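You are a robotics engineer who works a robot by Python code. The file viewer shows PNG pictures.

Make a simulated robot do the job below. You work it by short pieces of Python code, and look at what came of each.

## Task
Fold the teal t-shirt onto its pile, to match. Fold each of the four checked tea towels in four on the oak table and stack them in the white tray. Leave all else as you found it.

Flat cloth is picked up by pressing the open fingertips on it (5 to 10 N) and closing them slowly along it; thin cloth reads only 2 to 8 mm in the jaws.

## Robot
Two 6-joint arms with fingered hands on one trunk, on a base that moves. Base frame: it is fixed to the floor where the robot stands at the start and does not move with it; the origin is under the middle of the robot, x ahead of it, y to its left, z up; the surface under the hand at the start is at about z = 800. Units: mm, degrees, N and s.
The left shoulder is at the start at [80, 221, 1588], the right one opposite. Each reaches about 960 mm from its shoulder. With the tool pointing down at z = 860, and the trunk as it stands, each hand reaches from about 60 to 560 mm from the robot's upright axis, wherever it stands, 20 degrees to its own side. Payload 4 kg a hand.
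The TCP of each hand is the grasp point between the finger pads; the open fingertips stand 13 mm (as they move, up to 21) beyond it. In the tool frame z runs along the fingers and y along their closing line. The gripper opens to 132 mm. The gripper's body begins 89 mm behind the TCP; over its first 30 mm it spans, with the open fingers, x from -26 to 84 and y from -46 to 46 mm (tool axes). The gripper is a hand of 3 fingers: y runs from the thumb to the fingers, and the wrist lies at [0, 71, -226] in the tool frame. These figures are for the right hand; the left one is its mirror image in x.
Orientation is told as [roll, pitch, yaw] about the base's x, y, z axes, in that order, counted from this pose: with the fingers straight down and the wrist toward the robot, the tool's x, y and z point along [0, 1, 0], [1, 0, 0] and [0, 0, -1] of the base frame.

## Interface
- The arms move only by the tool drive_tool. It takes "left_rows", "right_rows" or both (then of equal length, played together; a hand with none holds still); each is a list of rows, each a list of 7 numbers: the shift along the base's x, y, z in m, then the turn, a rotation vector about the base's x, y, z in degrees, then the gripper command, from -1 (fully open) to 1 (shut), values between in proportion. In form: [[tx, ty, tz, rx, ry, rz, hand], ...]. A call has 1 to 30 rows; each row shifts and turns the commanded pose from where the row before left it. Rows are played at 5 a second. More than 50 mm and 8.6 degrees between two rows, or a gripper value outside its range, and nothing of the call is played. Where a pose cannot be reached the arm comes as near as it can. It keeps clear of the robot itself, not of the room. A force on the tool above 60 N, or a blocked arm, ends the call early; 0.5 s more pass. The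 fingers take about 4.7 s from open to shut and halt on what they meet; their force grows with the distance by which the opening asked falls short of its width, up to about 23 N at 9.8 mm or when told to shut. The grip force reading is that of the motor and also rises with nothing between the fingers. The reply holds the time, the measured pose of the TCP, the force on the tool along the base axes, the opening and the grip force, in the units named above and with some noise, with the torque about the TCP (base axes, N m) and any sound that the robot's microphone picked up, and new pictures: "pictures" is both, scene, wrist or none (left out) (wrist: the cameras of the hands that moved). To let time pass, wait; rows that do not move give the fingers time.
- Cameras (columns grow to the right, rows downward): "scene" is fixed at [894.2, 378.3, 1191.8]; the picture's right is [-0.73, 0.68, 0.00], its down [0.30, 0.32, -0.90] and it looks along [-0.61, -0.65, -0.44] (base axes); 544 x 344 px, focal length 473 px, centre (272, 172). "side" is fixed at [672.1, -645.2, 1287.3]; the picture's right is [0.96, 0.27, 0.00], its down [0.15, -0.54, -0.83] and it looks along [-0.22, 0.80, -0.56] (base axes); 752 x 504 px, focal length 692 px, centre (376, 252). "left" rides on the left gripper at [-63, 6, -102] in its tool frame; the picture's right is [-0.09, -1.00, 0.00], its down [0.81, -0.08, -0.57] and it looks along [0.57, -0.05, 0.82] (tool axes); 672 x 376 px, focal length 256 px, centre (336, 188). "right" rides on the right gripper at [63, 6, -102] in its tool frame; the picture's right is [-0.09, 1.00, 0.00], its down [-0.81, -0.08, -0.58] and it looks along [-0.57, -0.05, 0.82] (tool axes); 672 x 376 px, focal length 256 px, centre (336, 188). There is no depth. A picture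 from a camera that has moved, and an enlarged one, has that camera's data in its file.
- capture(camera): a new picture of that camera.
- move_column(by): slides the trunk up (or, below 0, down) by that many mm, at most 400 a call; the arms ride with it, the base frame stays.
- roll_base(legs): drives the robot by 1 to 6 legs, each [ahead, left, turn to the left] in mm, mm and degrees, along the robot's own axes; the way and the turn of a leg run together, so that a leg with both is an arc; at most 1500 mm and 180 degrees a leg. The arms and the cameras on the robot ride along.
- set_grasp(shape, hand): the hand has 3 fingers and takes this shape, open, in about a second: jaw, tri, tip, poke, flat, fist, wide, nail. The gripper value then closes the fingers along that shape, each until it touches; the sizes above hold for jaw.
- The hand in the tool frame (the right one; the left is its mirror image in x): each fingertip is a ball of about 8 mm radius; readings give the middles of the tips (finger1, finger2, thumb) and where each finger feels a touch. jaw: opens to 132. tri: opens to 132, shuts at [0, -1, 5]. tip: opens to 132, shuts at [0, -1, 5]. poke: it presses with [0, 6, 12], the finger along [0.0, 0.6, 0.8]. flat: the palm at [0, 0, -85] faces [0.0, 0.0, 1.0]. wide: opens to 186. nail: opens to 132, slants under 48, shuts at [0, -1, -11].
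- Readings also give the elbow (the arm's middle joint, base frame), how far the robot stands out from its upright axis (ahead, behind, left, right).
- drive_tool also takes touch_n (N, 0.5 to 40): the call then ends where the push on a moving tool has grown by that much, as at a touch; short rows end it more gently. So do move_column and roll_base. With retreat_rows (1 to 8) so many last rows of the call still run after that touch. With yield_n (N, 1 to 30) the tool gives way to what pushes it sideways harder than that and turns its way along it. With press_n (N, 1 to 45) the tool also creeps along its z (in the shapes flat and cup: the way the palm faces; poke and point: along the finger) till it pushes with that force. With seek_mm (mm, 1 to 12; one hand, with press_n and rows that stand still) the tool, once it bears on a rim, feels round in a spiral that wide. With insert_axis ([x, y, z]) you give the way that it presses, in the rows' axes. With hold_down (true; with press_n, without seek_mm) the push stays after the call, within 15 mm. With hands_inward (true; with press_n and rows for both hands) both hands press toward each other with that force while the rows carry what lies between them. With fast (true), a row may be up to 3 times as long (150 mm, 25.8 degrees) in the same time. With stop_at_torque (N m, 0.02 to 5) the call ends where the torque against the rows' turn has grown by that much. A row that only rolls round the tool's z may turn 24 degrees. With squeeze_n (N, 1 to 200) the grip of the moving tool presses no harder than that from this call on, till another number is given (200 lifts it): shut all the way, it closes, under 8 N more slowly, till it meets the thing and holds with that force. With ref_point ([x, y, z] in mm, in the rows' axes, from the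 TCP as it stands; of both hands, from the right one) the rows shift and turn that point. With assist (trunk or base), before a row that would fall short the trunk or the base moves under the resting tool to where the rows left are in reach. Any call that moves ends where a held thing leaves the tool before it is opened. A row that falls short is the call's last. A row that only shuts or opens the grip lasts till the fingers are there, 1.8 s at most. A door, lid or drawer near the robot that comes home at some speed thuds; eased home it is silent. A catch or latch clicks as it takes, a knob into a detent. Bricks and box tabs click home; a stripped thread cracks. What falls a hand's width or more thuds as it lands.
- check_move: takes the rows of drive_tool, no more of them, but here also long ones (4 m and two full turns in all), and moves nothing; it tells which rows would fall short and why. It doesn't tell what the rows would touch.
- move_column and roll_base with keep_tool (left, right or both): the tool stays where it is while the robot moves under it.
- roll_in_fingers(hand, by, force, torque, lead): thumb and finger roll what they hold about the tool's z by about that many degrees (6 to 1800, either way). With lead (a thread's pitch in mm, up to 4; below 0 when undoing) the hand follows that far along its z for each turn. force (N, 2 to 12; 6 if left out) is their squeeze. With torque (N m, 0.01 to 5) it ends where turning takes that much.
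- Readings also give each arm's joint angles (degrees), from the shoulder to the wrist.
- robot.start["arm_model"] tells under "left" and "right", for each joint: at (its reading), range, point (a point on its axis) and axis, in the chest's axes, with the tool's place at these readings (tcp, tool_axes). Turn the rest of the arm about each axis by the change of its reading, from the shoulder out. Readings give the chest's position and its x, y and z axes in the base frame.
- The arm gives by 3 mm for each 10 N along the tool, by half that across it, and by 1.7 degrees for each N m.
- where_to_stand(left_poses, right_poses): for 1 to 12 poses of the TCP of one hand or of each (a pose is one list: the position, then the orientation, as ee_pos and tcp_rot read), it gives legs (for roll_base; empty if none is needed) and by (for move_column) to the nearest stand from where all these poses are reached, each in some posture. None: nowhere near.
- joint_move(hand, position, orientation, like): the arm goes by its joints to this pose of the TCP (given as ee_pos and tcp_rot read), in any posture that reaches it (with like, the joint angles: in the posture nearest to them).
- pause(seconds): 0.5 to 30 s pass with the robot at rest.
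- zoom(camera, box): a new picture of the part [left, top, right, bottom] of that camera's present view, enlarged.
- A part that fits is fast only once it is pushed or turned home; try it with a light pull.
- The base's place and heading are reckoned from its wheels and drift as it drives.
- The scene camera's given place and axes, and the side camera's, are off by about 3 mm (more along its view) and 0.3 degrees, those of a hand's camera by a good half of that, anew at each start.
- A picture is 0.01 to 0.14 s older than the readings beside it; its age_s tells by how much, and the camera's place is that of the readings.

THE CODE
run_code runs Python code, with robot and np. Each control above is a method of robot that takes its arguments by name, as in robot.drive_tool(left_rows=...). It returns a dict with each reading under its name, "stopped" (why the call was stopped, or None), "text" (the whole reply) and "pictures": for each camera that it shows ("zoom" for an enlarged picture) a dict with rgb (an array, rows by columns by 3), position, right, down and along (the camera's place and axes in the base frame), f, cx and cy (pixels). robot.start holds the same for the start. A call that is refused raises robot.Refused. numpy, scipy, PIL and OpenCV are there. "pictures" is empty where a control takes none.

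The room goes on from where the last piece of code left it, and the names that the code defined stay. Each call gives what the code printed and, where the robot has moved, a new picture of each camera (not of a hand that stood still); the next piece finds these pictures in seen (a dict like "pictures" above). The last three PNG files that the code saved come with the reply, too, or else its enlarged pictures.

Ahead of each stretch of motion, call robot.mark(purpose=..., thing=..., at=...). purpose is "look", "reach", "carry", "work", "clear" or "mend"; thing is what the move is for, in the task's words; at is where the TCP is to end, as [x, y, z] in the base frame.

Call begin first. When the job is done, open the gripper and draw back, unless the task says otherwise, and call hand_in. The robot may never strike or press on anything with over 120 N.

Request:
begin()

```text
The code runs in /workdir/runs/start0.
t: 0.0
left_ee_pos: [477.0, 118.4, 898.7]
left_tcp_rot: [0.0, 0.0, 0.0]
left_force: [0.0, 0.0, 0.0]
left_moment: [0.0, 0.0, 0.0]
left_gripper_width: 131.9
left_grasp_force: 0.0
left_shape: jaw
left_fingertips: [[-12.3, 73.9, 5.3], [12.4, 73.9, 5.3], [0.2, -75.3, 3.7]]
left_joint angles: [-12.4, 18.0, 0.0, 58.5, 8.8, -115.4, 13.3]
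left_elbow: [229.0, 188.0, 1243.0]
right_ee_pos: [477.6, -316.8, 897.8]
right_tcp_rot: [-0.1, -0.1, -0.2]
right_force: [0.0, 0.0, 0.0]
right_moment: [0.0, 0.0, 0.0]
right_gripper_width: 131.9
right_grasp_force: 0.0
right_shape: jaw
right_fingertips: [[12.2, 73.4, 4.9], [-11.9, 74.1, 5.1], [-0.2, -75.8, 3.9]]
right_joint angles: [11.6, 17.9, 0.0, 58.6, -8.2, -115.4, -12.2]
right_elbow: [228.0, -251.0, 1242.0]
trunk travel left (down, up): [-840.0, 0.0]
robot x, y, heading: [0.2, -0.4, -0.2]
stands out: [610.0, 290.0, 300.0, 360.0]
chest position: [4.1, -0.8, 1587.4]
chest axes: [[1.0, 0.0, -0.0026], [0.0, 1.0, 0.0005], [0.0026, -0.0005, 1.0]]
at 0 s; pictures: scene, right, left, side
```

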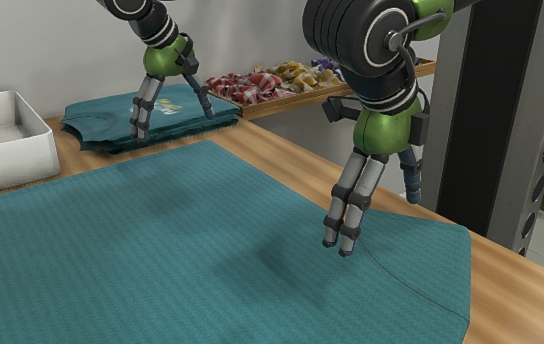

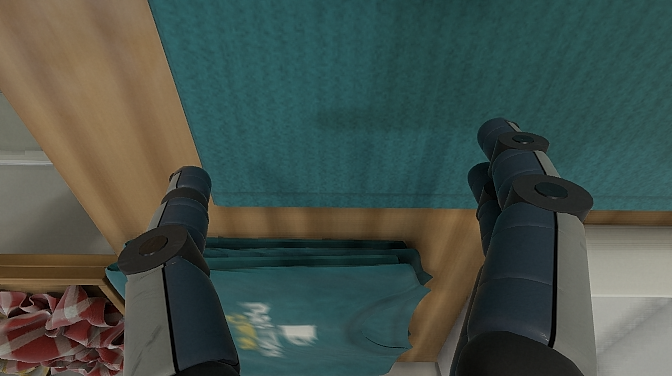

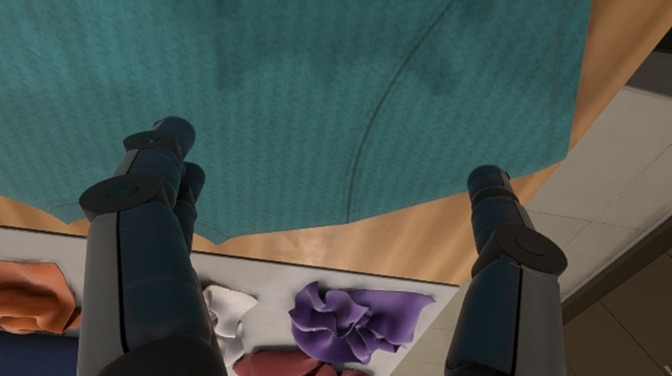

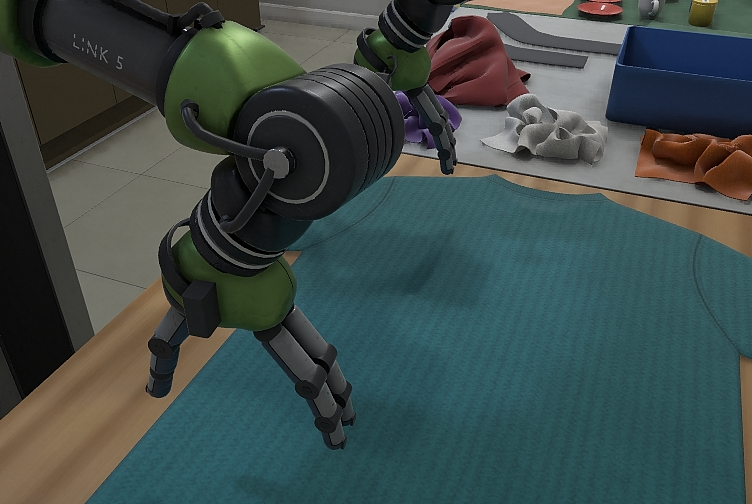

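```python
import numpy as np, cv2
from PIL import Image
print(robot.start.keys())
for k,v in robot.start.items():
    if k not in('pictures','text'): print(k, v)
for c,p in robot.start['pictures'].items():
    print(c,{k:v for k,v in p.items() if k!='rgb'}, p['rgb'].shape)
def save(p,name,s=1):
    im=Image.fromarray(np.asarray(p['rgb'] if isinstance(p,dict) else p).astype(np.uint8))
    if s!=1: im=im.resize((int(im.width*s),int(im.height*s)),Image.LANCZOS)
    im.save(name)
z=robot.zoom(camera='scene',box=[0,40,272,212]); save(z['pictures']['zoom'],'z1.png')
z2=robot.zoom(camera='scene',box=[190,40,450,150]); save(z2['pictures']['zoom'],'z2.png')
z3=robot.zoom(camera='right',box=[80,200,470,376]); save(z3['pictures']['zoom'],'z3.png')
print(z['pictures']['zoom']['rgb'].shape)
```

```text
dict_keys(['stopped', 'text', 't', 'left_ee_pos', 'left_tcp_rot', 'left_force', 'left_moment', 'left_gripper_width', 'left_grasp_force', 'left_shape', 'left_fingertips', 'left_joint angles', 'left_elbow', 'right_ee_pos', 'right_tcp_rot', 'right_force', 'right_moment', 'right_gripper_width', 'right_grasp_force', 'right_shape', 'right_fingertips', 'right_joint angles', 'right_elbow', 'trunk travel left (down, up)', 'robot x, y, heading', 'stands out', 'chest position', 'chest axes', 'pictures', 'arm_model'])
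stopped None
t 0.0
left_ee_pos [477.0, 118.4, 898.7]
left_tcp_rot [0.0, 0.0, 0.0]
left_force [0.0, 0.0, 0.0]
left_moment [0.0, 0.0, 0.0]
left_gripper_width 131.9
left_grasp_force 0.0
left_shape jaw
left_fingertips [[-12.3, 73.9, 5.3], [12.4, 73.9, 5.3], [0.2, -75.3, 3.7]]
left_joint angles [-12.4, 18.0, 0.0, 58.5, 8.8, -115.4, 13.3]
left_elbow [229.0, 188.0, 1243.0]
right_ee_pos [477.6, -316.8, 897.8]
right_tcp_rot [-0.1, -0.1, -0.2]
right_force [0.0, 0.0, 0.0]
right_moment [0.0, 0.0, 0.0]
right_gripper_width 131.9
right_grasp_force 0.0
right_shape jaw
right_fingertips [[12.2, 73.4, 4.9], [-11.9, 74.1, 5.1], [-0.2, -75.8, 3.9]]
right_joint angles [11.6, 17.9, 0.0, 58.6, -8.2, -115.4, -12.2]
right_elbow [228.0, -251.0, 1242.0]
trunk travel left (down, up) [-840.0, 0.0]
robot x, y, heading [0.2, -0.4, -0.2]
stands out [610.0, 290.0, 300.0, 360.0]
chest position [4.1, -0.8, 1587.4]
chest axes [[1.0, 0.0, -0.0026], [0.0, 1.0, 0.0005], [0.0026, -0.0005, 1.0]]
arm_model {'left': {'at': [-12.35, 18.01, 0.0, 58.48, 8.78, -115.38, 13.33], 'range': [[-107.0, 107.0], [-66.0, 124.0], [0.0, 0.0], [2.0, 147.0], [-164.0, 164.0], [-115.0, 115.0], [-172.0, 172.0]], 'point': [[75.6, 221.6, 103.8], [75.9, 221.6, 0.2], [110.2, 214.1, -106.7], [225.3, 188.9, -344.2], [320.8, 168.0, -406.5], [541.8, 119.6, -460.2], [497.1, 119.5, -514.1]], 'axis': [[-0.0026, 0.0005, 1.0], [-0.2139, -0.9769, -0.0001], [0.0, 0.0, 0.0], [-0.2139, -0.9769, -0.0001], [-0.9504, 0.2081, 0.231], [-0.177, -0.973, 0.1485], [0.6384, 0.0013, 0.7697]], 'slides': [False, False, False, False, False, False, False], 'tcp': [472.4, 119.3, -686.2], 'tool_axes': [[-0.0006, 1.0, -0.0013], [1.0, 0.0006, 0.0057], [0.0057, -0.0013, -1.0]]}, 'right': {'at': [11.58, 17.86, 0.0, 58.59, -8.15, -115.41, -12.25], 'range': [[-107.0, 107.0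], [-66.0, 124.0], [0.0, 0.0], [2.0, 147.0], [-164.0, 164.0], [-115.0, 115.0], [-172.0, 172.0]], 'point': [[75.6, -220.0, 104.1], [75.9, -220.1, 0.4], [110.0, -227.0, -106.5], [224.9, -250.6, -344.4], [320.5, -270.2, -406.7], [542.2, -315.6, -460.6], [497.5, -315.6, -514.5]], 'axis': [[0.0026, -0.0005, -1.0], [-0.2007, -0.9796, 0.0], [0.0, 0.0, 0.0], [-0.2007, -0.9796, 0.0], [0.953, -0.1952, -0.2317], [-0.1665, -0.9764, 0.1379], [-0.6377, 0.0, -0.7703]], 'slides': [False, False, False, False, False, False, False], 'tcp': [473.0, -316.0, -686.7], 'tool_axes': [[0.0032, 1.0, -0.0027], [1.0, -0.0031, 0.0067], [0.0067, -0.0027, -1.0]]}}
scene {'position': array([ 894.2,  378.3, 1191.8]), 'right': array([-0.7301,  0.6834,  0.    ]), 'down': array([ 0.3029,  0.3236, -0.8964]), 'along': array([-0.6126, -0.6544, -0.4432]), 'f': 472.6, 'cx': 272.0, 'cy': 172.0, 'age_s': 0.053} (344, 544, 3)
right {'position': array([ 482.4, -254. , 1000. ]), 'right': array([ 0.9954, -0.0957,  0.0014]), 'down': array([-0.079 , -0.8134,  0.5762]), 'along': array([-0.0541, -0.5737, -0.8173]), 'f': 256.5, 'cx': 336.0, 'cy': 188.0, 'age_s': 0.035} (376, 672, 3)
left {'position': array([ 483.4,   56.2, 1001.2]), 'right': array([-9.956e-01, -9.360e-02, -4.000e-04]), 'down': array([-0.0767,  0.8145,  0.5751]), 'along': array([-0.0534,  0.5726, -0.8181]), 'f': 256.5, 'cx': 336.0, 'cy': 188.0, 'age_s': 0.036} (376, 672, 3)
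side {'position': array([ 672.1, -645.2, 1287.3]), 'right': array([0.9634, 0.268 , 0.    ]), 'down': array([ 0.1508, -0.5422, -0.8266]), 'along': array([-0.2215,  0.7963, -0.5628]), 'f': 692.4, 'cx': 376.0, 'cy': 252.0, 'age_s': 0.021} (504, 752, 3)
(344, 544, 3)
at 0 s; pictures: z1.png, z2.png, z3.png
```

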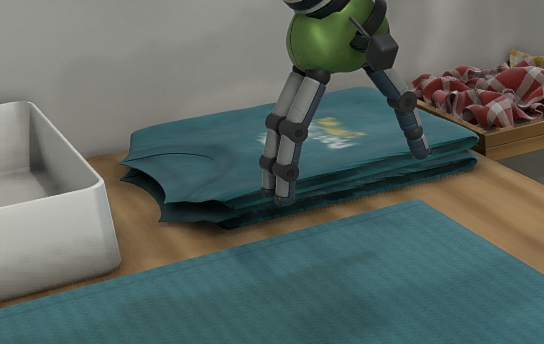

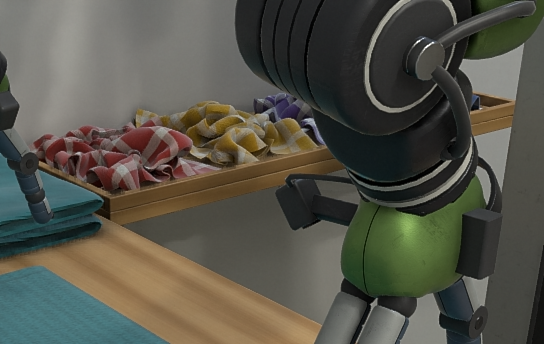

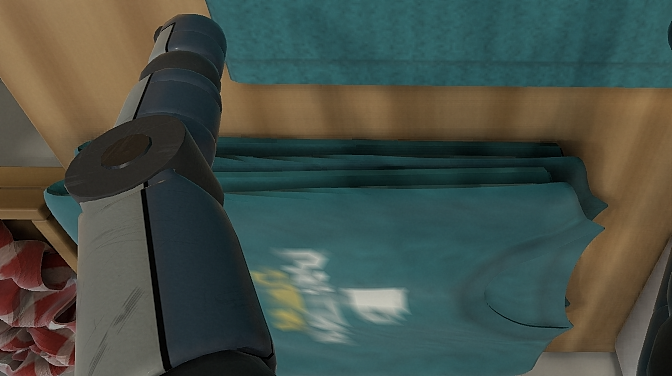

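```python
def ray(p,u,v):
    d=np.array(p['along'])+np.array(p['right'])*(u-p['cx'])/p['f']+np.array(p['down'])*(v-p['cy'])/p['f']
    return np.array(p['position'],float),d/np.linalg.norm(d)
def bp(p,u,v,z=800):
    o,d=ray(p,u,v); t=(z-o[2])/d[2]; return o+t*d
def proj(p,P):
    P=np.asarray(P,float)-np.array(p['position'])
    w=P@np.array(p['along'])
    return np.stack([p['cx']+p['f']*(P@np.array(p['right']))/w,p['cy']+p['f']*(P@np.array(p['down']))/w],-1),w
def tri(obs):
    A=np.zeros((3,3));b=np.zeros(3)
    for p,u,v in obs:
        o,d=ray(p,u,v);M=np.eye(3)-np.outer(d,d);A+=M;b+=M@o
    X=np.linalg.solve(A,b)
    return X,[np.round(proj(p,X)[0]-[u,v],1) for p,u,v in obs]
def ortho(p,xr=(100,1200),yr=(-900,500),z=800,s=0.7,grid=100,name=None):
    # picture: up=+x, left=+y
    H=int((xr[1]-xr[0])*s);W=int((yr[1]-yr[0])*s)
    X=xr[1]-(np.arange(H)+.5)/s;Y=yr[1]-(np.arange(W)+.5)/s
    XX,YY=np.meshgrid(X,Y,indexing='ij')
    P=np.stack([XX,YY,np.full_like(XX,z)],-1)
    uv,w=proj(p,P)
    uv[w<=0]=-10
    im=cv2.remap(np.ascontiguousarray(p['rgb']).astype(np.uint8),(uv[...,0]-.5).astype(np.float32),(uv[...,1]-.5).astype(np.float32),cv2.INTER_CUBIC)
    if grid:
        ov=im.copy()
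        for x in range(int(np.ceil(xr[0]/grid)*grid),int(xr[1])+1,grid):
            r=int((xr[1]-x)*s);cv2.line(ov,(0,r),(W,r),(255,255,255),1)
        for y in range(int(np.ceil(yr[0]/grid)*grid),int(yr[1])+1,grid):
            c=int((yr[1]-y)*s);cv2.line(ov,(c,0),(c,H),(255,255,255),1)
        im=cv2.addWeighted(im,.75,ov,.25,0)
        for x in range(int(np.ceil(xr[0]/grid)*grid),int(xr[1])+1,grid):
            r=int((xr[1]-x)*s);cv2.putText(im,str(x),(2,r-2),0,.4,(255,255,0),1)
        for y in range(int(np.ceil(yr[0]/grid)*grid),int(yr[1])+1,grid):
            c=int((yr[1]-y)*s);cv2.putText(im,str(y),(c+2,12),0,.4,(255,255,0),1)
    if name: Image.fromarray(im).save(name)
    return im
P0=robot.start['pictures']
ortho(P0['scene'],name='o1.png');ortho(P0['side'],name='o2.png')
a=ortho(P0['right']);b=ortho(P0['left'])
W=a.shape[1]; c=int((500+100)*0.7)
a[:,:c]=b[:,:c]; Image.fromarray(a).save('o3.png')
```

```text
at 0 s; pictures: o1.png, o2.png, o3.png
```

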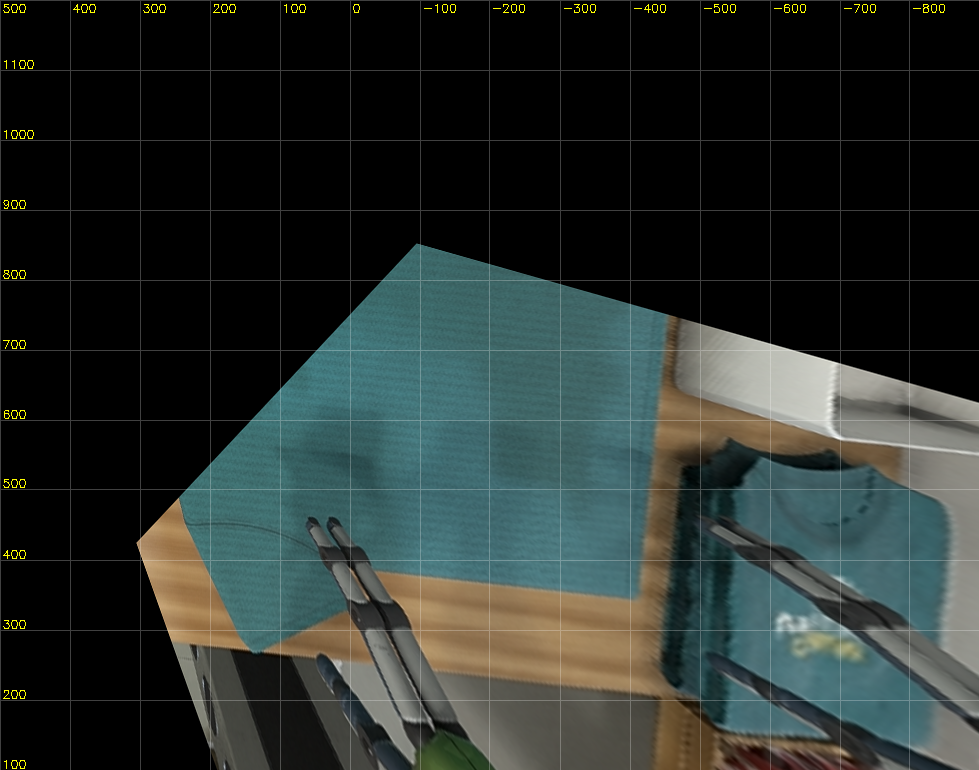

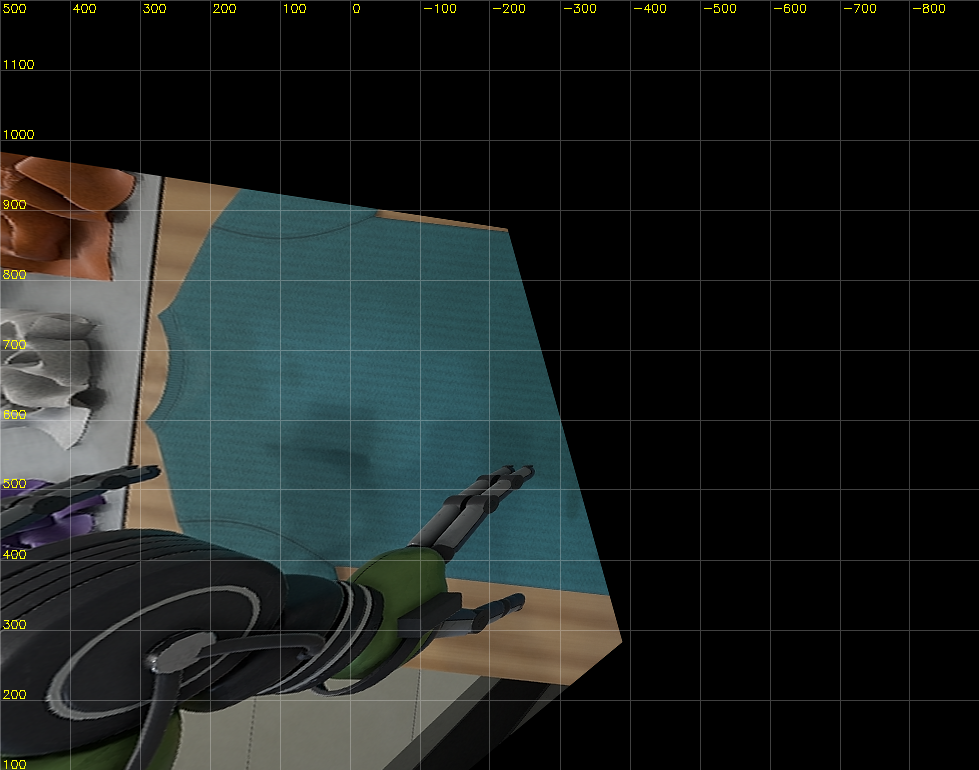

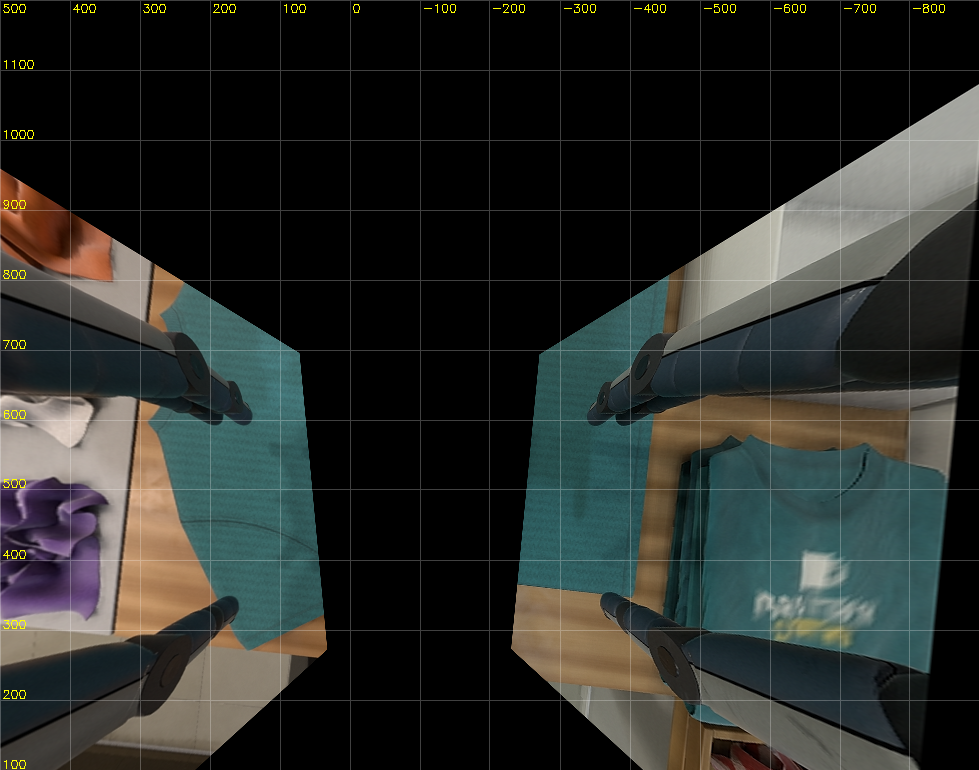

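```python
def Z(cam,box,name,s=1):
    p=robot.zoom(camera=cam,box=box)['pictures']['zoom']; save(p,name,s); return p
za=Z('scene',[50,70,250,170],'z1.png',2)
zb=Z('right',[90,225,450,376],'z2.png',1.7)
zc=Z('side',[370,140,752,380],'z3.png',1.4)
print({k:v for k,v in za.items() if k!='rgb'},za['rgb'].shape,zb['rgb'].shape,zc['rgb'].shape)
```

```text
{'position': array([ 894.2,  378.3, 1191.8]), 'right': array([-0.7301,  0.6834,  0.    ]), 'down': array([ 0.3029,  0.3236, -0.8964]), 'along': array([-0.6126, -0.6544, -0.4432]), 'f': 1285.4, 'cx': 603.8, 'cy': 313.4, 'age_s': 0.053} (344, 544, 3) (376, 672, 3) (504, 752, 3)
at 0 s; pictures: z1.png, z2.png, z3.png
```

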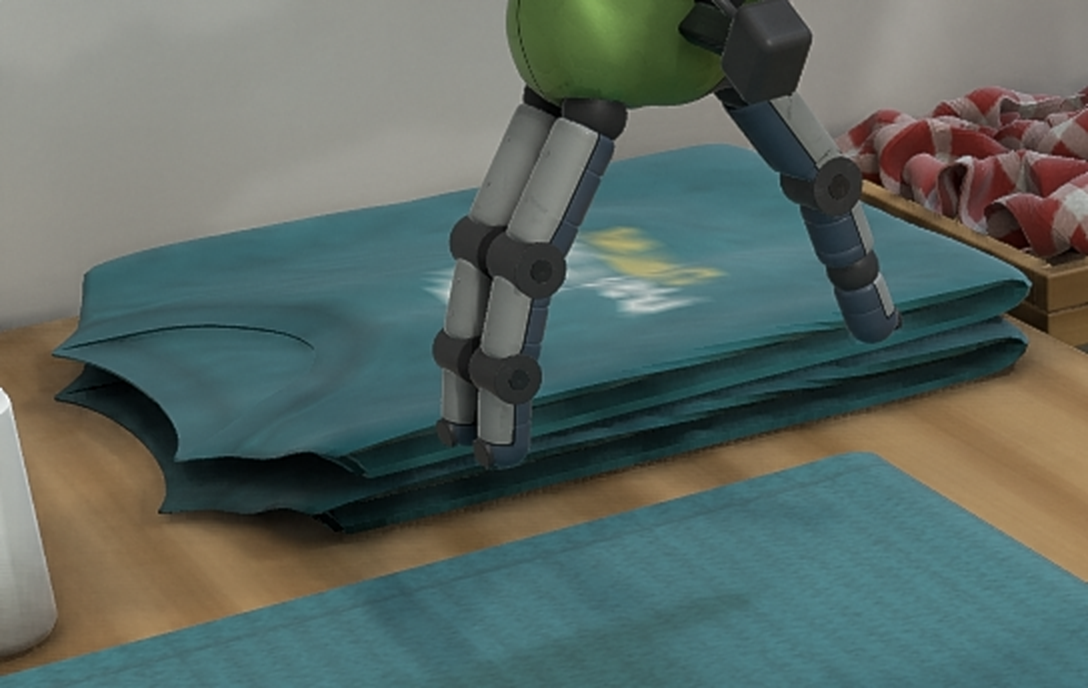

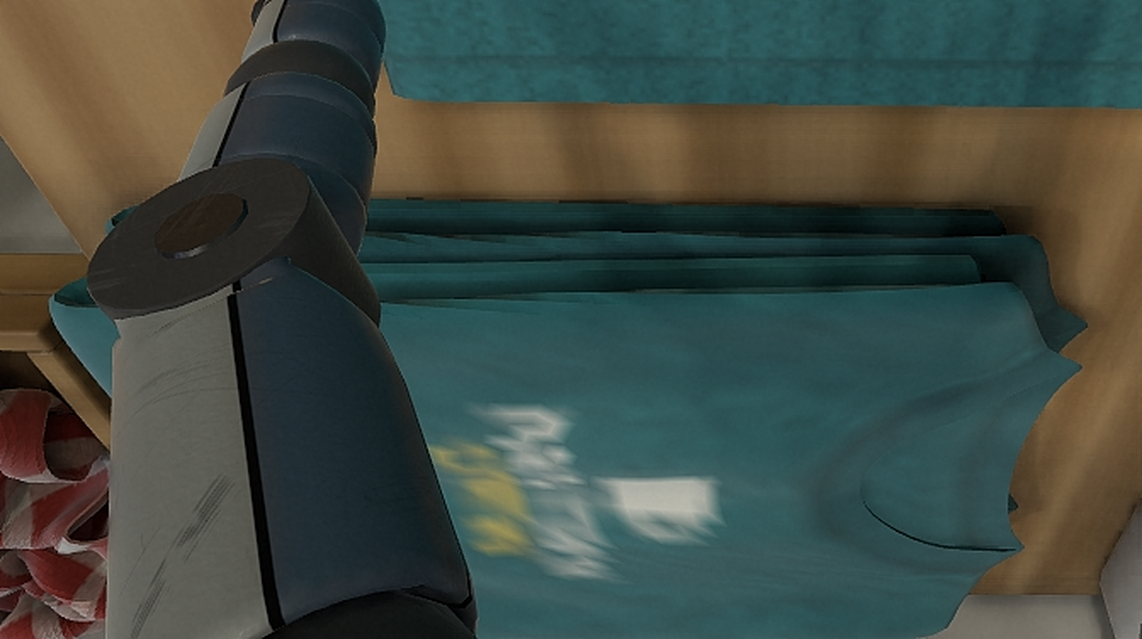

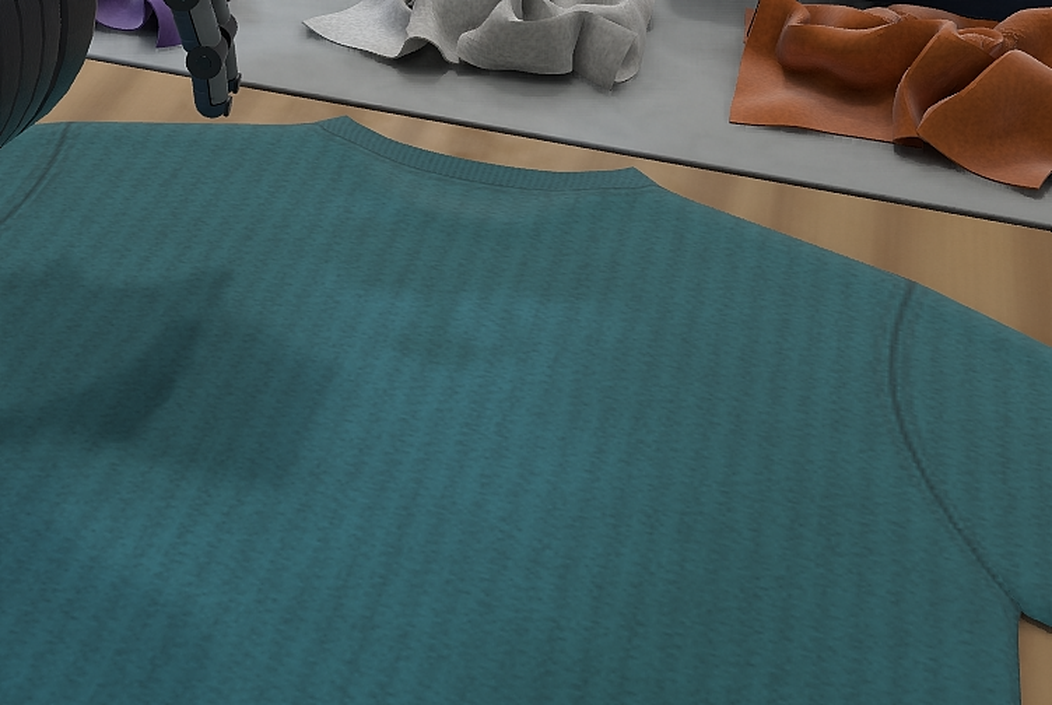

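```python
A=lambda u,v:(za,u/2,v/2); B=lambda u,v:(zb,u/1.7,v/1.7); C=lambda u,v:(zc,u/1.4,v/1.4)
np.set_printoptions(precision=1,suppress=True,linewidth=160)
print('collar near top',tri([A(176,460),B(1082,367)]))
print('collar far top',tri([A(52,353),B(1024,548)]))
print('collar near low',tri([A(160,513),B(1088,326)]))
print('fold near top',tri([A(1031,287),B(50,300)]))
print('shoulder near top',tri([A(368,477),B(1012,283)]))
print('hem corner',tri([A(868,452),B(394,96)]))
for n,(u,v) in dict(farsh=(86,272),farfold=(722,144)).items():
    print(n,[bp(za,u/2,v/2,z) for z in (830,838,845)])
for n,(u,v) in dict(c1=(345,116),c2=(634,167),sh_far=(914,281),pit_far=(1021,611),sh_near=(68,123)).items():
    print(n,bp(zc,u/1.4,v/1.4,801))
L=P0['left'];R=P0['right'];S=P0['scene'];D=P0['side']
print('sleeve top',bp(L,566,158,801),bp(S,470,228,801),'c1',bp(L,218,244,801),'sh',bp(L,348,223,801))
print('hem',bp(R,214,206,801),bp(R,470,209,801),bp(R,670,211,801),bp(S,210,140,801),bp(S,0,195,801))
print('side',bp(S,330,211,801),bp(D,86,503,801),bp(D,292,266,801),bp(D,745,503,801))
print('sleeve cuff',bp(S,370,207,801),bp(S,410,216,801),bp(S,440,222,801),bp(L,591,0,801))
print('table edge',bp(S,245,120),bp(S,543,265),bp(D,0,432),bp(D,160,281),bp(L,471,287),bp(L,0,225),bp(D,751,215))
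print('table right end',bp(R,400,362),bp(R,437,362),bp(za,0,330/2))
print('tray', bp(za,0,660/2),bp(za,55/2,620/2))
zz=Z('scene',[400,0,544,300],'z1.png',2); zz2=Z('scene',[0,80,120,200],'z2.png',2);zz3=Z('scene',[195,45,355,125],'z3.png',2)
```

```text
collar near top (array([ 567.8, -536.1,  821.8]), [array([-0.6, -0.8]), array([-0.6, -1.1])])
collar far top (array([ 557.4, -681.3,  822.4]), [array([-0.3, -0.6]), array([-0.2, -0.7])])
collar near low (array([ 576.4, -539.6,  801.8]), [array([-0.9, -1.1]), array([-0.8, -1.5])])
fold near top (array([ 219.1, -455.6,  827.9]), [array([-0.,  0.]), array([-0.2,  0. ])])
shoulder near top (array([ 531.3, -461.4,  832.5]), [array([-6.7, -7.3]), array([ -7. , -12.2])])
hem corner (array([ 348.6, -400.6,  803.5]), [array([ 0.4, -0.1]), array([0.5, 0.1])])
farsh [array([ 513.8, -751. ,  830. ]), array([ 522.3, -726. ,  838. ]), array([ 529.6, -704.2,  845. ])]
farfold [array([ 194.5, -733. ,  830. ]), array([ 209.9, -708.5,  838. ]), array([ 223.5, -687. ,  845. ])]
c1 [596.9 290.1 801. ]
c2 [748.5 273.9 801. ]
sh_far [876.7 196.3 801. ]
pit_far [890.9 -35.5 801. ]
sh_near [454.1 242.1 801. ]
sleeve top [271.6 145.1 801. ] [266.4 143.8 801. ] c1 [595.6 285.6 801. ] sh [453.5 240.1 801. ]
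hem [ 346.  -403.8  801. ] [ 601.2 -432.5  801. ] [ 804.2 -454.9  801. ] [ 345.2 -404.3  801. ] [ 751.6 -450.1  801. ]
side [382.5 -32.6 801. ] [ 350.5 -370.3  801. ] [390.7 -13.5 801. ] [ 867.5 -226.5  801. ]
sleeve cuff [325.5   3.5 801. ] [302.4  63.1 801. ] [284.  104.3 801. ] [324.1  37.2 801. ]
table edge [ 207.2 -450.7  800. ] [279.8 252.6 800. ] [ 230.1 -325.8  800. ] [251.4 -82.4 800. ] [278.6 338.8 800. ] [822.9 278.8 800. ] [946.7 266.6 800. ]
table right end [ 548.4 -793.5  800. ] [ 615.9 -800.2  800. ] [ 542.9 -789.8  800. ]
tray [ 665.3 -458.4  800. ] [ 640.  -476.4  800. ]
at 0 s; pictures: z1.png, z2.png, z3.png
```

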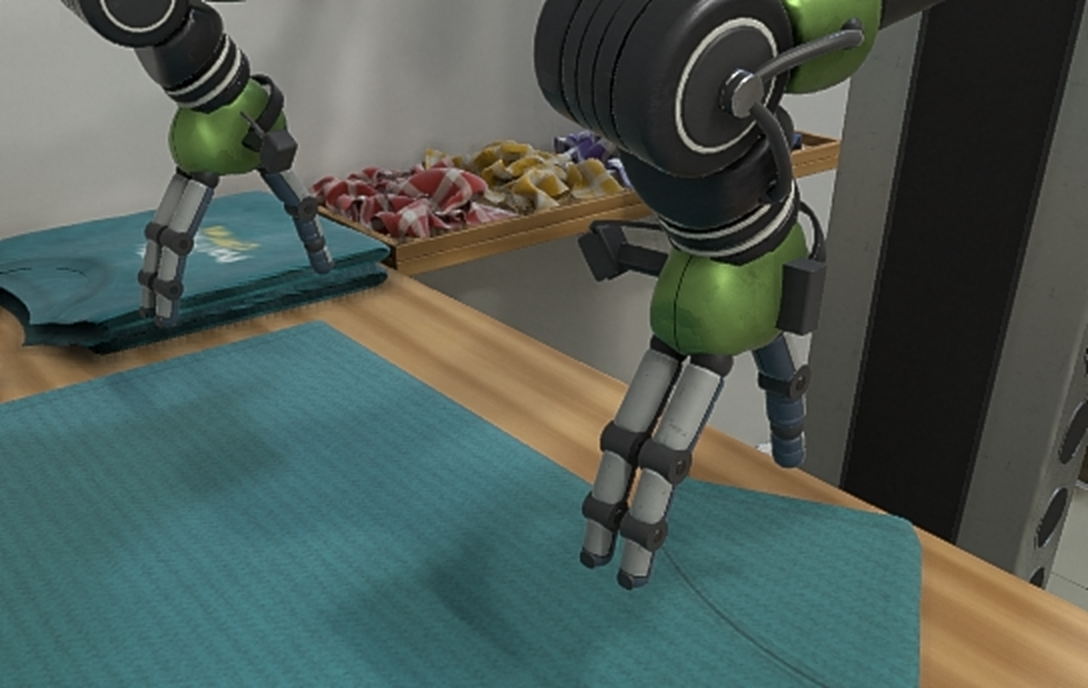

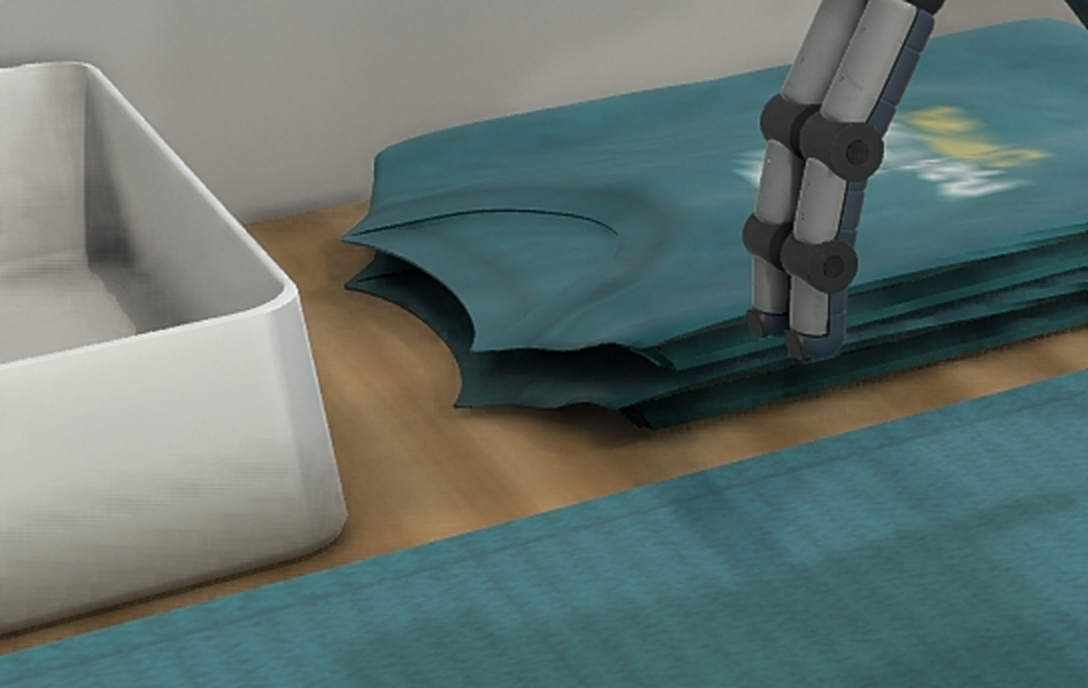

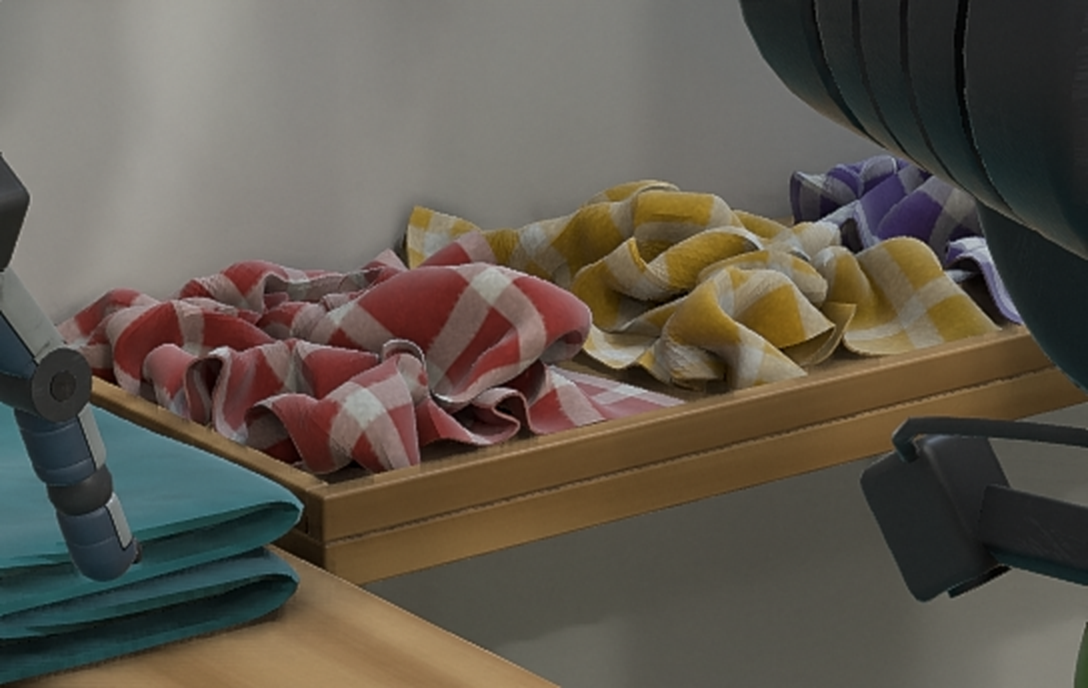

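```python
from scipy.spatial.transform import Rotation as Rot, Slerp
from scipy.optimize import least_squares
AM=robot.start['arm_model']
R0=np.array([[0,1,0],[1,0,0],[0,0,-1]],float).T
def Rrpy(rpy): return Rot.from_euler('xyz',rpy,degrees=True).as_matrix()@R0
def rpyR(R): return Rot.from_matrix(R@R0.T).as_euler('xyz',degrees=True)
JI=[0,1,3,4,5,6]
def rodr(ax,ang):
    x,y,z=ax;c=np.cos(ang);s=np.sin(ang);C=1-c
    return np.array([[c+x*x*C,x*y*C-z*s,x*z*C+y*s],[y*x*C+z*s,c+y*y*C,y*z*C-x*s],[z*x*C-y*s,z*y*C+x*s,c+z*z*C]])
_AM={h:dict(ax=[np.array(AM[h]['axis'][j])/np.linalg.norm(AM[h]['axis'][j]) for j in JI],pt=[np.array(AM[h]['point'][j]) for j in JI],at=np.array(AM[h]['at'])[JI],lo=np.array(AM[h]['range'])[JI,0],hi=np.array(AM[h]['range'])[JI,1],tcp=np.array(AM[h]['tcp']),R=np.array(AM[h]['tool_axes']).T) for h in AM}
def fk(h,q,full=False):
    m=_AM[h];R=np.eye(3);t=np.zeros(3);pts=[];axs=[]
    for i in range(6):
        pts.append(R@m['pt'][i]+t);axs.append(R@m['ax'][i])
        Ri=rodr(m['ax'][i],np.radians(q[i]-m['at'][i]))
        t=t+R@(m['pt'][i]-Ri@m['pt'][i]);R=R@Ri
    p=R@m['tcp']+t
    return (p,R@m['R'],pts,axs) if full else (p,R@m['R'])
def chest(base=(0,0,0),z=1587):
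    Rz=rodr([0,0,1],np.radians(base[2])); return np.array([base[0],base[1],0])+Rz@np.array([4,0,z]),Rz
def ik(h,p,R,ch,q0,it=60):
    m=_AM[h];cp,cR=ch;p=cR.T@(np.array(p,float)-cp);R=cR.T@R;q=np.clip(np.array(q0,float),m['lo'],m['hi'])
    for k in range(it):
        pp,RR,pts,axs=fk(h,q,True)
        e=np.r_[p-pp,200*Rot.from_matrix(R@RR.T).as_rotvec()]
        if np.linalg.norm(e)<.2:break
        J=np.array([np.r_[np.cross(a,pp-o),200*a] for a,o in zip(axs,pts)]).T
        act=np.ones(6,bool)
        for _ in range(2):
            Ja=J*act
            dq=np.degrees(np.linalg.solve(Ja.T@Ja+100*np.eye(6),Ja.T@e))
            bad=((q<=m['lo'])&(dq<0))|((q>=m['hi'])&(dq>0))
            if not bad.any():break
            act&=~bad
        dq*=min(1,20/max(1e-9,abs(dq).max()))
        q=np.clip(q+dq,m['lo'],m['hi'])
    return q,np.linalg.norm(e)
def ikall(h,p,R,ch):
    out=[]
    for q4,q5,q6 in [(0,-90,0),(90,-60,-90),(-90,-60,90),(90,-60,90),(-90,-60,-90),(0,-30,160),(0,-30,-160),(0,40,160),(0,40,-160),(120,60,0),(-120,60,0)]:
        q,e=ik(h,p,R,ch,[0,20,60,q4,q5,q6],40)
        if e<1 and not any(abs(q-o).max()<3 for o in out): out.append(q)
    return out
for cz in (1587,1450,1350,1250):
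    ch=chest(z=cz)
    for yaw in (0,45,90,135,180,-135,-90,-45):
        s=''
        for x in range(100,1001,50):
            q=ikall('right',[x,-300,815],Rrpy([0,0,yaw]),ch)
            s+='#' if q else '.'
        print(cz,'%5d'%yaw,s)
print('tray top corner', [bp(zz2,293/2,287/2,z) for z in (870,880,890,900)], 'bottom',bp(zz2,335/2,535/2,800))
print('tray top corner2', [bp(zz2,88/2,65/2,z) for z in (870,880,890,900)])
```

```text
1587     0 ########...........
1587    45 #########..........
1587    90 ##########.........
1587   135 ###########........
1587   180 ###########........
1587  -135 ##########.........
1587   -90 #########..........
1587   -45 ########...........
1450     0 #..................
1450    45 ###########........
1450    90 ############.......
1450   135 #############......
1450   180 .############......
1450  -135 #############......
1450   -90 ...#########.......
1450   -45 .........##........
1350     0 ...................
1350    45 ##.........#.......
1350    90 #############......
1350   135 .#############.....
1350   180 .#############.....
1350  -135 ..############.....
1350   -90 ........#####......
1350   -45 ...................
1250     0 ...................
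1250    45 ...................
1250    90 ....##.#######.....
1250   135 .....##########....
1250   180 .....##########....
1250  -135 ....###########....
1250   -90 ...........###.....
1250   -45 ...................
tray top corner [array([ 630.3, -508.8,  870. ]), array([ 638.5, -481.3,  880. ]), array([ 646.7, -453.7,  890. ]), array([ 654.9, -426.1,  900. ])] bottom [ 646.5 -467.6  800. ]
tray top corner2 [array([ 597.3, -820.1,  870. ]), array([ 606.5, -782.8,  880. ]), array([ 615.7, -745.6,  890. ]), array([ 624.9, -708.4,  900. ])]
at 0 s; pictures: none, as the robot has not moved
```

```python
TH=np.radians(-6.4); EA=np.array([np.cos(TH),np.sin(TH),0]); EB=np.array([-np.sin(TH),np.cos(TH),0]); EZ=np.array([0,0,1.])
def AB(a,b,z): return a*EA+b*EB+z*EZ
def toAB(p): p=np.asarray(p,float); return np.array([p@EA,p@EB,p[2]])
def G(w): return float(np.clip(1-w/66.,-1,1))
st=dict(robot.start); grip={'left':-1.,'right':-1.}; HANDS=('left','right'); LOG=[]
def upd(r,show=True):
    for k,v in r.items():
        if k not in('pictures','text'): st[k]=v
    LOG.append({k:v for k,v in r.items() if k!='pictures'})
    if show: status(r)
    return r
def status(r=None):
    print('t',st['t'],'stopped',st['stopped'],'base',st['robot x, y, heading'],'chest',st['chest position'])
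    for h in HANDS:
        print(' ',h,st[h+'_ee_pos'],st[h+'_tcp_rot'],'F',st[h+'_force'],'w',st[h+'_gripper_width'],'gf',st[h+'_grasp_force'],'q',np.round(np.array(st[h+'_joint angles'])[JI]))
    if r is not None:
        for k,v in r.items():
            if k not in robot.start and k!='pictures': print('   ',k,v)
def pose(h): return np.array(st[h+'_ee_pos'],float),Rrpy(st[h+'_tcp_rot'])
def qnow(h): return np.array(st[h+'_joint angles'])[JI]
def chnow(): return np.array(st['chest position']),np.array(st['chest axes']).T
def asR(o): 
    o=np.asarray(o,float); return o if o.shape==(3,3) else Rrpy(o)
from scipy.interpolate import PchipInterpolator
def plan(wp,step=40,rstep=7.5,gstep=.17,ease=True,start=None):
    """wp: {hand:[(pos,ori,grip),...]} equal lengths; None keeps the last. Returns absolute samples per hand."""
    K={}
    for h,l in wp.items():
        p,R=pose(h) if not(start and h in start) else start[h][:2]; g=grip[h] if not(start and h in start) else start[h][2]; k=[(p,R,g)]
        for (pp,oo,gg) in l:
            p=p if pp is None else np.array(pp,float); R=R if oo is None else asR(oo); g=g if gg is None else gg; k.append((p,R,g))
        K[h]=k
    n=len(next(iter(K.values())))
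    d=[max(max(np.linalg.norm(k[i+1][0]-k[i][0])/step,np.degrees(Rot.from_matrix(k[i+1][1]@k[i][1].T).magnitude())/rstep,abs(k[i+1][2]-k[i][2])/gstep,1e-3) for k in K.values()) for i in range(n-1)]
    T=np.r_[0,np.cumsum(d)]; N=int(np.ceil(T[-1]))+(1 if ease else 0); N=max(N,1)
    while True:
        w=np.ones(N)
        if ease and N>=3: w[0]=w[-1]=.5
        s=np.clip(np.r_[0,np.cumsum(w)]/w.sum()*T[-1],0,T[-1]); out={}; ok=True
        for h,k in K.items():
            P=PchipInterpolator(T,np.array([x[0] for x in k]))(s); RR=Slerp(T,Rot.from_matrix([x[1] for x in k]))(s).as_matrix(); g=np.interp(s,T,[x[2] for x in k])
            out[h]=list(zip(P,RR,g))
            if np.linalg.norm(np.diff(P,axis=0),axis=1).max()>49.5 or max(np.degrees(Rot.from_matrix(RR[i+1]@RR[i].T).magnitude()) for i in range(N))>8.5: ok=False
        if ok: return out
        N+=1
def torows(S):
    return [list(map(float,np.r_[(S[i+1][0]-S[i][0])/1000,np.degrees(Rot.from_matrix(S[i+1][1]@S[i][1].T).as_rotvec()),np.clip(S[i+1][2],-1,1)])) for i in range(len(S)-1)]
def simulate(S,ch=None,q0=None,verbose=True):
    ch=ch or chnow(); res={}; good=True
    for h,l in S.items():
        q=qnow(h) if not q0 else q0[h]; es=[];Q=[];ez=[]
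        for p,R,g in l:
            q,e=ik(h,p,R,ch,q); es.append(e);Q.append(q); ez.append((ch[0]+ch[1]@fk(h,q,True)[2][2])[2])
        Q=np.array(Q); res[h]=Q[-1]; good&=max(es)<4
        if verbose: print(h,'n',len(l)-1,'maxerr %.1f@%d'%(max(es),np.argmax(es)),'qmin',Q.min(0).round(),'qmax',Q.max(0).round(),'dq %.0f'%(abs(np.diff(Q,axis=0)).max() if len(Q)>1 else 0),'elbow z %.0f'%min(ez))
    return good,res
def play(S,show=True,**kw):
    rows={h:torows(l) for h,l in S.items()}; n=len(next(iter(rows.values()))); nc=int(np.ceil(n/30)); m=int(np.ceil(n/nc))
    for i in range(0,n,m):
        r=robot.drive_tool(**{h+'_rows':v[i:i+m] for h,v in rows.items()},**kw)
        for h,v in rows.items(): grip[h]=v[i:i+m][-1][6]
        upd(r,False)
        if r['stopped']: break
    if show: status(r)
    if r['stopped']: print(r['text'])
    return r
def check(S):
    rows={h:torows(l) for h,l in S.items()}
    if len(next(iter(rows.values())))>30: rows={h:torows(l[::2]+([l[-1]] if len(l)%2==0 else [])) for h,l in S.items()}
    r=robot.check_move(**{h+'_rows':v for h,v in rows.items()}); print(r['text']); return r
def go(wp,force=False,dk={},**kw):
    S=plan(wp,**kw); ok,_=simulate(S)
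    if not ok and not force: print('NOT PLAYED'); check(S); return None
    return play(S,**dk)
def mark(purpose,thing,at): robot.mark(purpose=purpose,thing=thing,at=[float(round(x,1)) for x in at])
YL=[0,0,-96.4];YR=[0,0,83.6]
S_=plan({'left':[(AB(298,155,860),YL,G(50))],'right':[(AB(408,-318,860),YR,G(50))]})
ok,_=simulate(S_); check(S_)
if ok:
    mark('reach','teal t-shirt',AB(298,155,820)); r=play(S_); print(r['text'])
```

```text
left n 14 maxerr 6.6@3 qmin [ -37.  -11.   57.  -34. -115.  -57.] qmax [-12.  19.  86.   9. -97.  13.] dq 6 elbow z 1211
right n 14 maxerr 0.1@0 qmin [  10.   -8.   57.  -42. -115.  -85.] qmax [ 13.  19.  83.  -8. -74. -12.] dq 6 elbow z 1211
left hand would fall short: row 2, 3, 5 (row 2: joint 5 at its end (1 is at the shoulder); short by 14.0 mm and 7.0 degrees; another posture of the arm reaches the last pose; with assist the robot looks for a place from which the rows are in reach)
left fingertips at the last pose, as now bent (base frame): [[292.0, 49.0, 856.0], [316.0, 47.0, 856.0], [321.0, 196.0, 856.0]]
right fingertips at the last pose, as now bent (base frame): [[365.0, -286.0, 856.0], [389.0, -288.0, 856.0], [360.0, -435.0, 857.0]]
at 0 s; pictures: scene, side
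```

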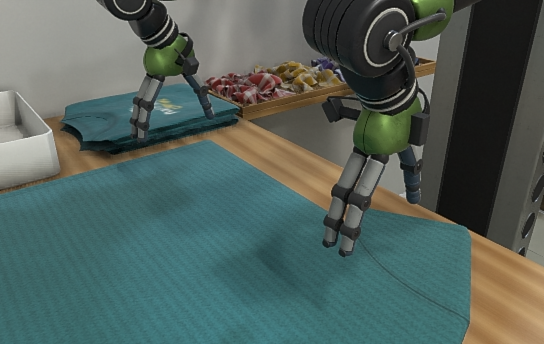

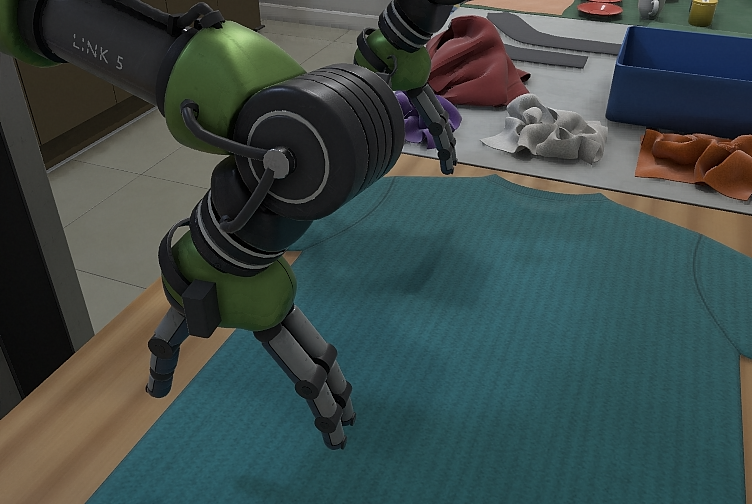

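```python
def O(yaw,lean=0,ldir=-6.4):
    """fingers lean by `lean` deg toward heading ldir"""
    d=np.radians(ldir); ax=np.array([np.sin(d),-np.cos(d),0])
    return rodr(ax,np.radians(lean))@Rrpy([0,0,yaw])
print(O(0,20,0)[:,2]*10)
S_=plan({'left':[([420,119,885],O(-30,8),G(105)),(AB(298,155,860),YL,G(50))],'right':[([445,-331,885],O(26,6),G(105)),(AB(408,-318,860),YR,G(50))]})
ok,_=simulate(S_); c=check(S_)
if ok:
    mark('reach','teal t-shirt',AB(298,155,820)); r=play(S_); print(r['text'])
```

```text
[ 3.4  0.  -9.4]
left n 15 maxerr 0.6@1 qmin [ -37.  -11.   57.  -34. -115.  -57.] qmax [-12.  19.  86.   9. -97.  13.] dq 6 elbow z 1211
right n 15 maxerr 0.2@15 qmin [  11.   -8.   57.  -42. -115.  -85.] qmax [ 13.  19.  83.  -8. -74. -12.] dq 6 elbow z 1211
every row is in reach
left fingertips at the last pose, as now bent (base frame): [[292.0, 49.0, 856.0], [316.0, 46.0, 856.0], [321.0, 196.0, 857.0]]
right fingertips at the last pose, as now bent (base frame): [[365.0, -286.0, 856.0], [389.0, -289.0, 856.0], [361.0, -436.0, 857.0]]
t 4.2 stopped None base [0.2, -0.4, -0.2] chest [1.7, -0.5, 1587.4]
  left [313.0, 121.1, 860.7] [0.1, -0.1, -96.2] F [0.3, -0.3, 0.5] w 49.9 gf 0.1 q [-37. -12.  87. -34. -97. -56.]
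  right [369.5, -361.1, 860.5] [0.0, 0.2, 83.8] F [-0.1, 0.1, -0.4] w 49.5 gf 0.0 q [ 13.  -8.  84. -42. -74. -85.]
    left joints allow a turn about the tool's z of [100.0, -240.0]
    right joints allow a turn about the tool's z of [280.0, -60.0]
t: 4.2
left_ee_pos: [313.0, 121.1, 860.7]
left_tcp_rot: [0.1, -0.1, -96.2]
left_force: [0.3, -0.3, 0.5]
left_moment: [0.07, 0.05, 0.03]
left_gripper_width: 49.9
left_grasp_force: 0.1
left_shape: jaw
left_fingertips: [[-11.7, 33.6, 4.7], [12.2, 33.5, 4.9], [0.3, -34.5, 4.1]]
left_joint angles: [-37.1, -11.8, 0.0, 86.7, -33.7, -96.7, -56.5]
left_elbow: [49.0, 245.0, 1213.0]
right_ee_pos: [369.5, -361.1, 860.5]
right_tcp_rot: [0.0, 0.2, 83.8]
right_force: [-0.1, 0.1, -0.4]
right_moment: [-0.02, 0.01, 0.0]
right_gripper_width: 49.5
right_grasp_force: 0.0
right_shape: jaw
right_fingertips: [[11.6, 32.8, 6.0], [-12.5, 33.0, 5.8], [0.1, -33.8, 3.7]]
right_joint angles: [13.1, -8.3, 0.0, 83.5, -41.7, -74.2, -85.4]
right_elbow: [64.0, -217.0, 1210.9]
left joints allow a turn about the tool's z of: [100.0, -240.0]
right joints allow a turn about the tool's z of: [280.0, -60.0]
trunk travel left (down, up): [-840.0, 0.0]
robot x, y, heading: [0.2, -0.4, -0.2]
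stands out: [420.0, 290.0, 320.0, 430.0]
chest position: [1.7, -0.5, 1587.4]
chest axes: [[1.0, 0.0, -0.0011], [0.0, 1.0, 0.0003], [0.0011, -0.0003, 1.0]]
at 4 s; pictures: scene, right, left, side
```

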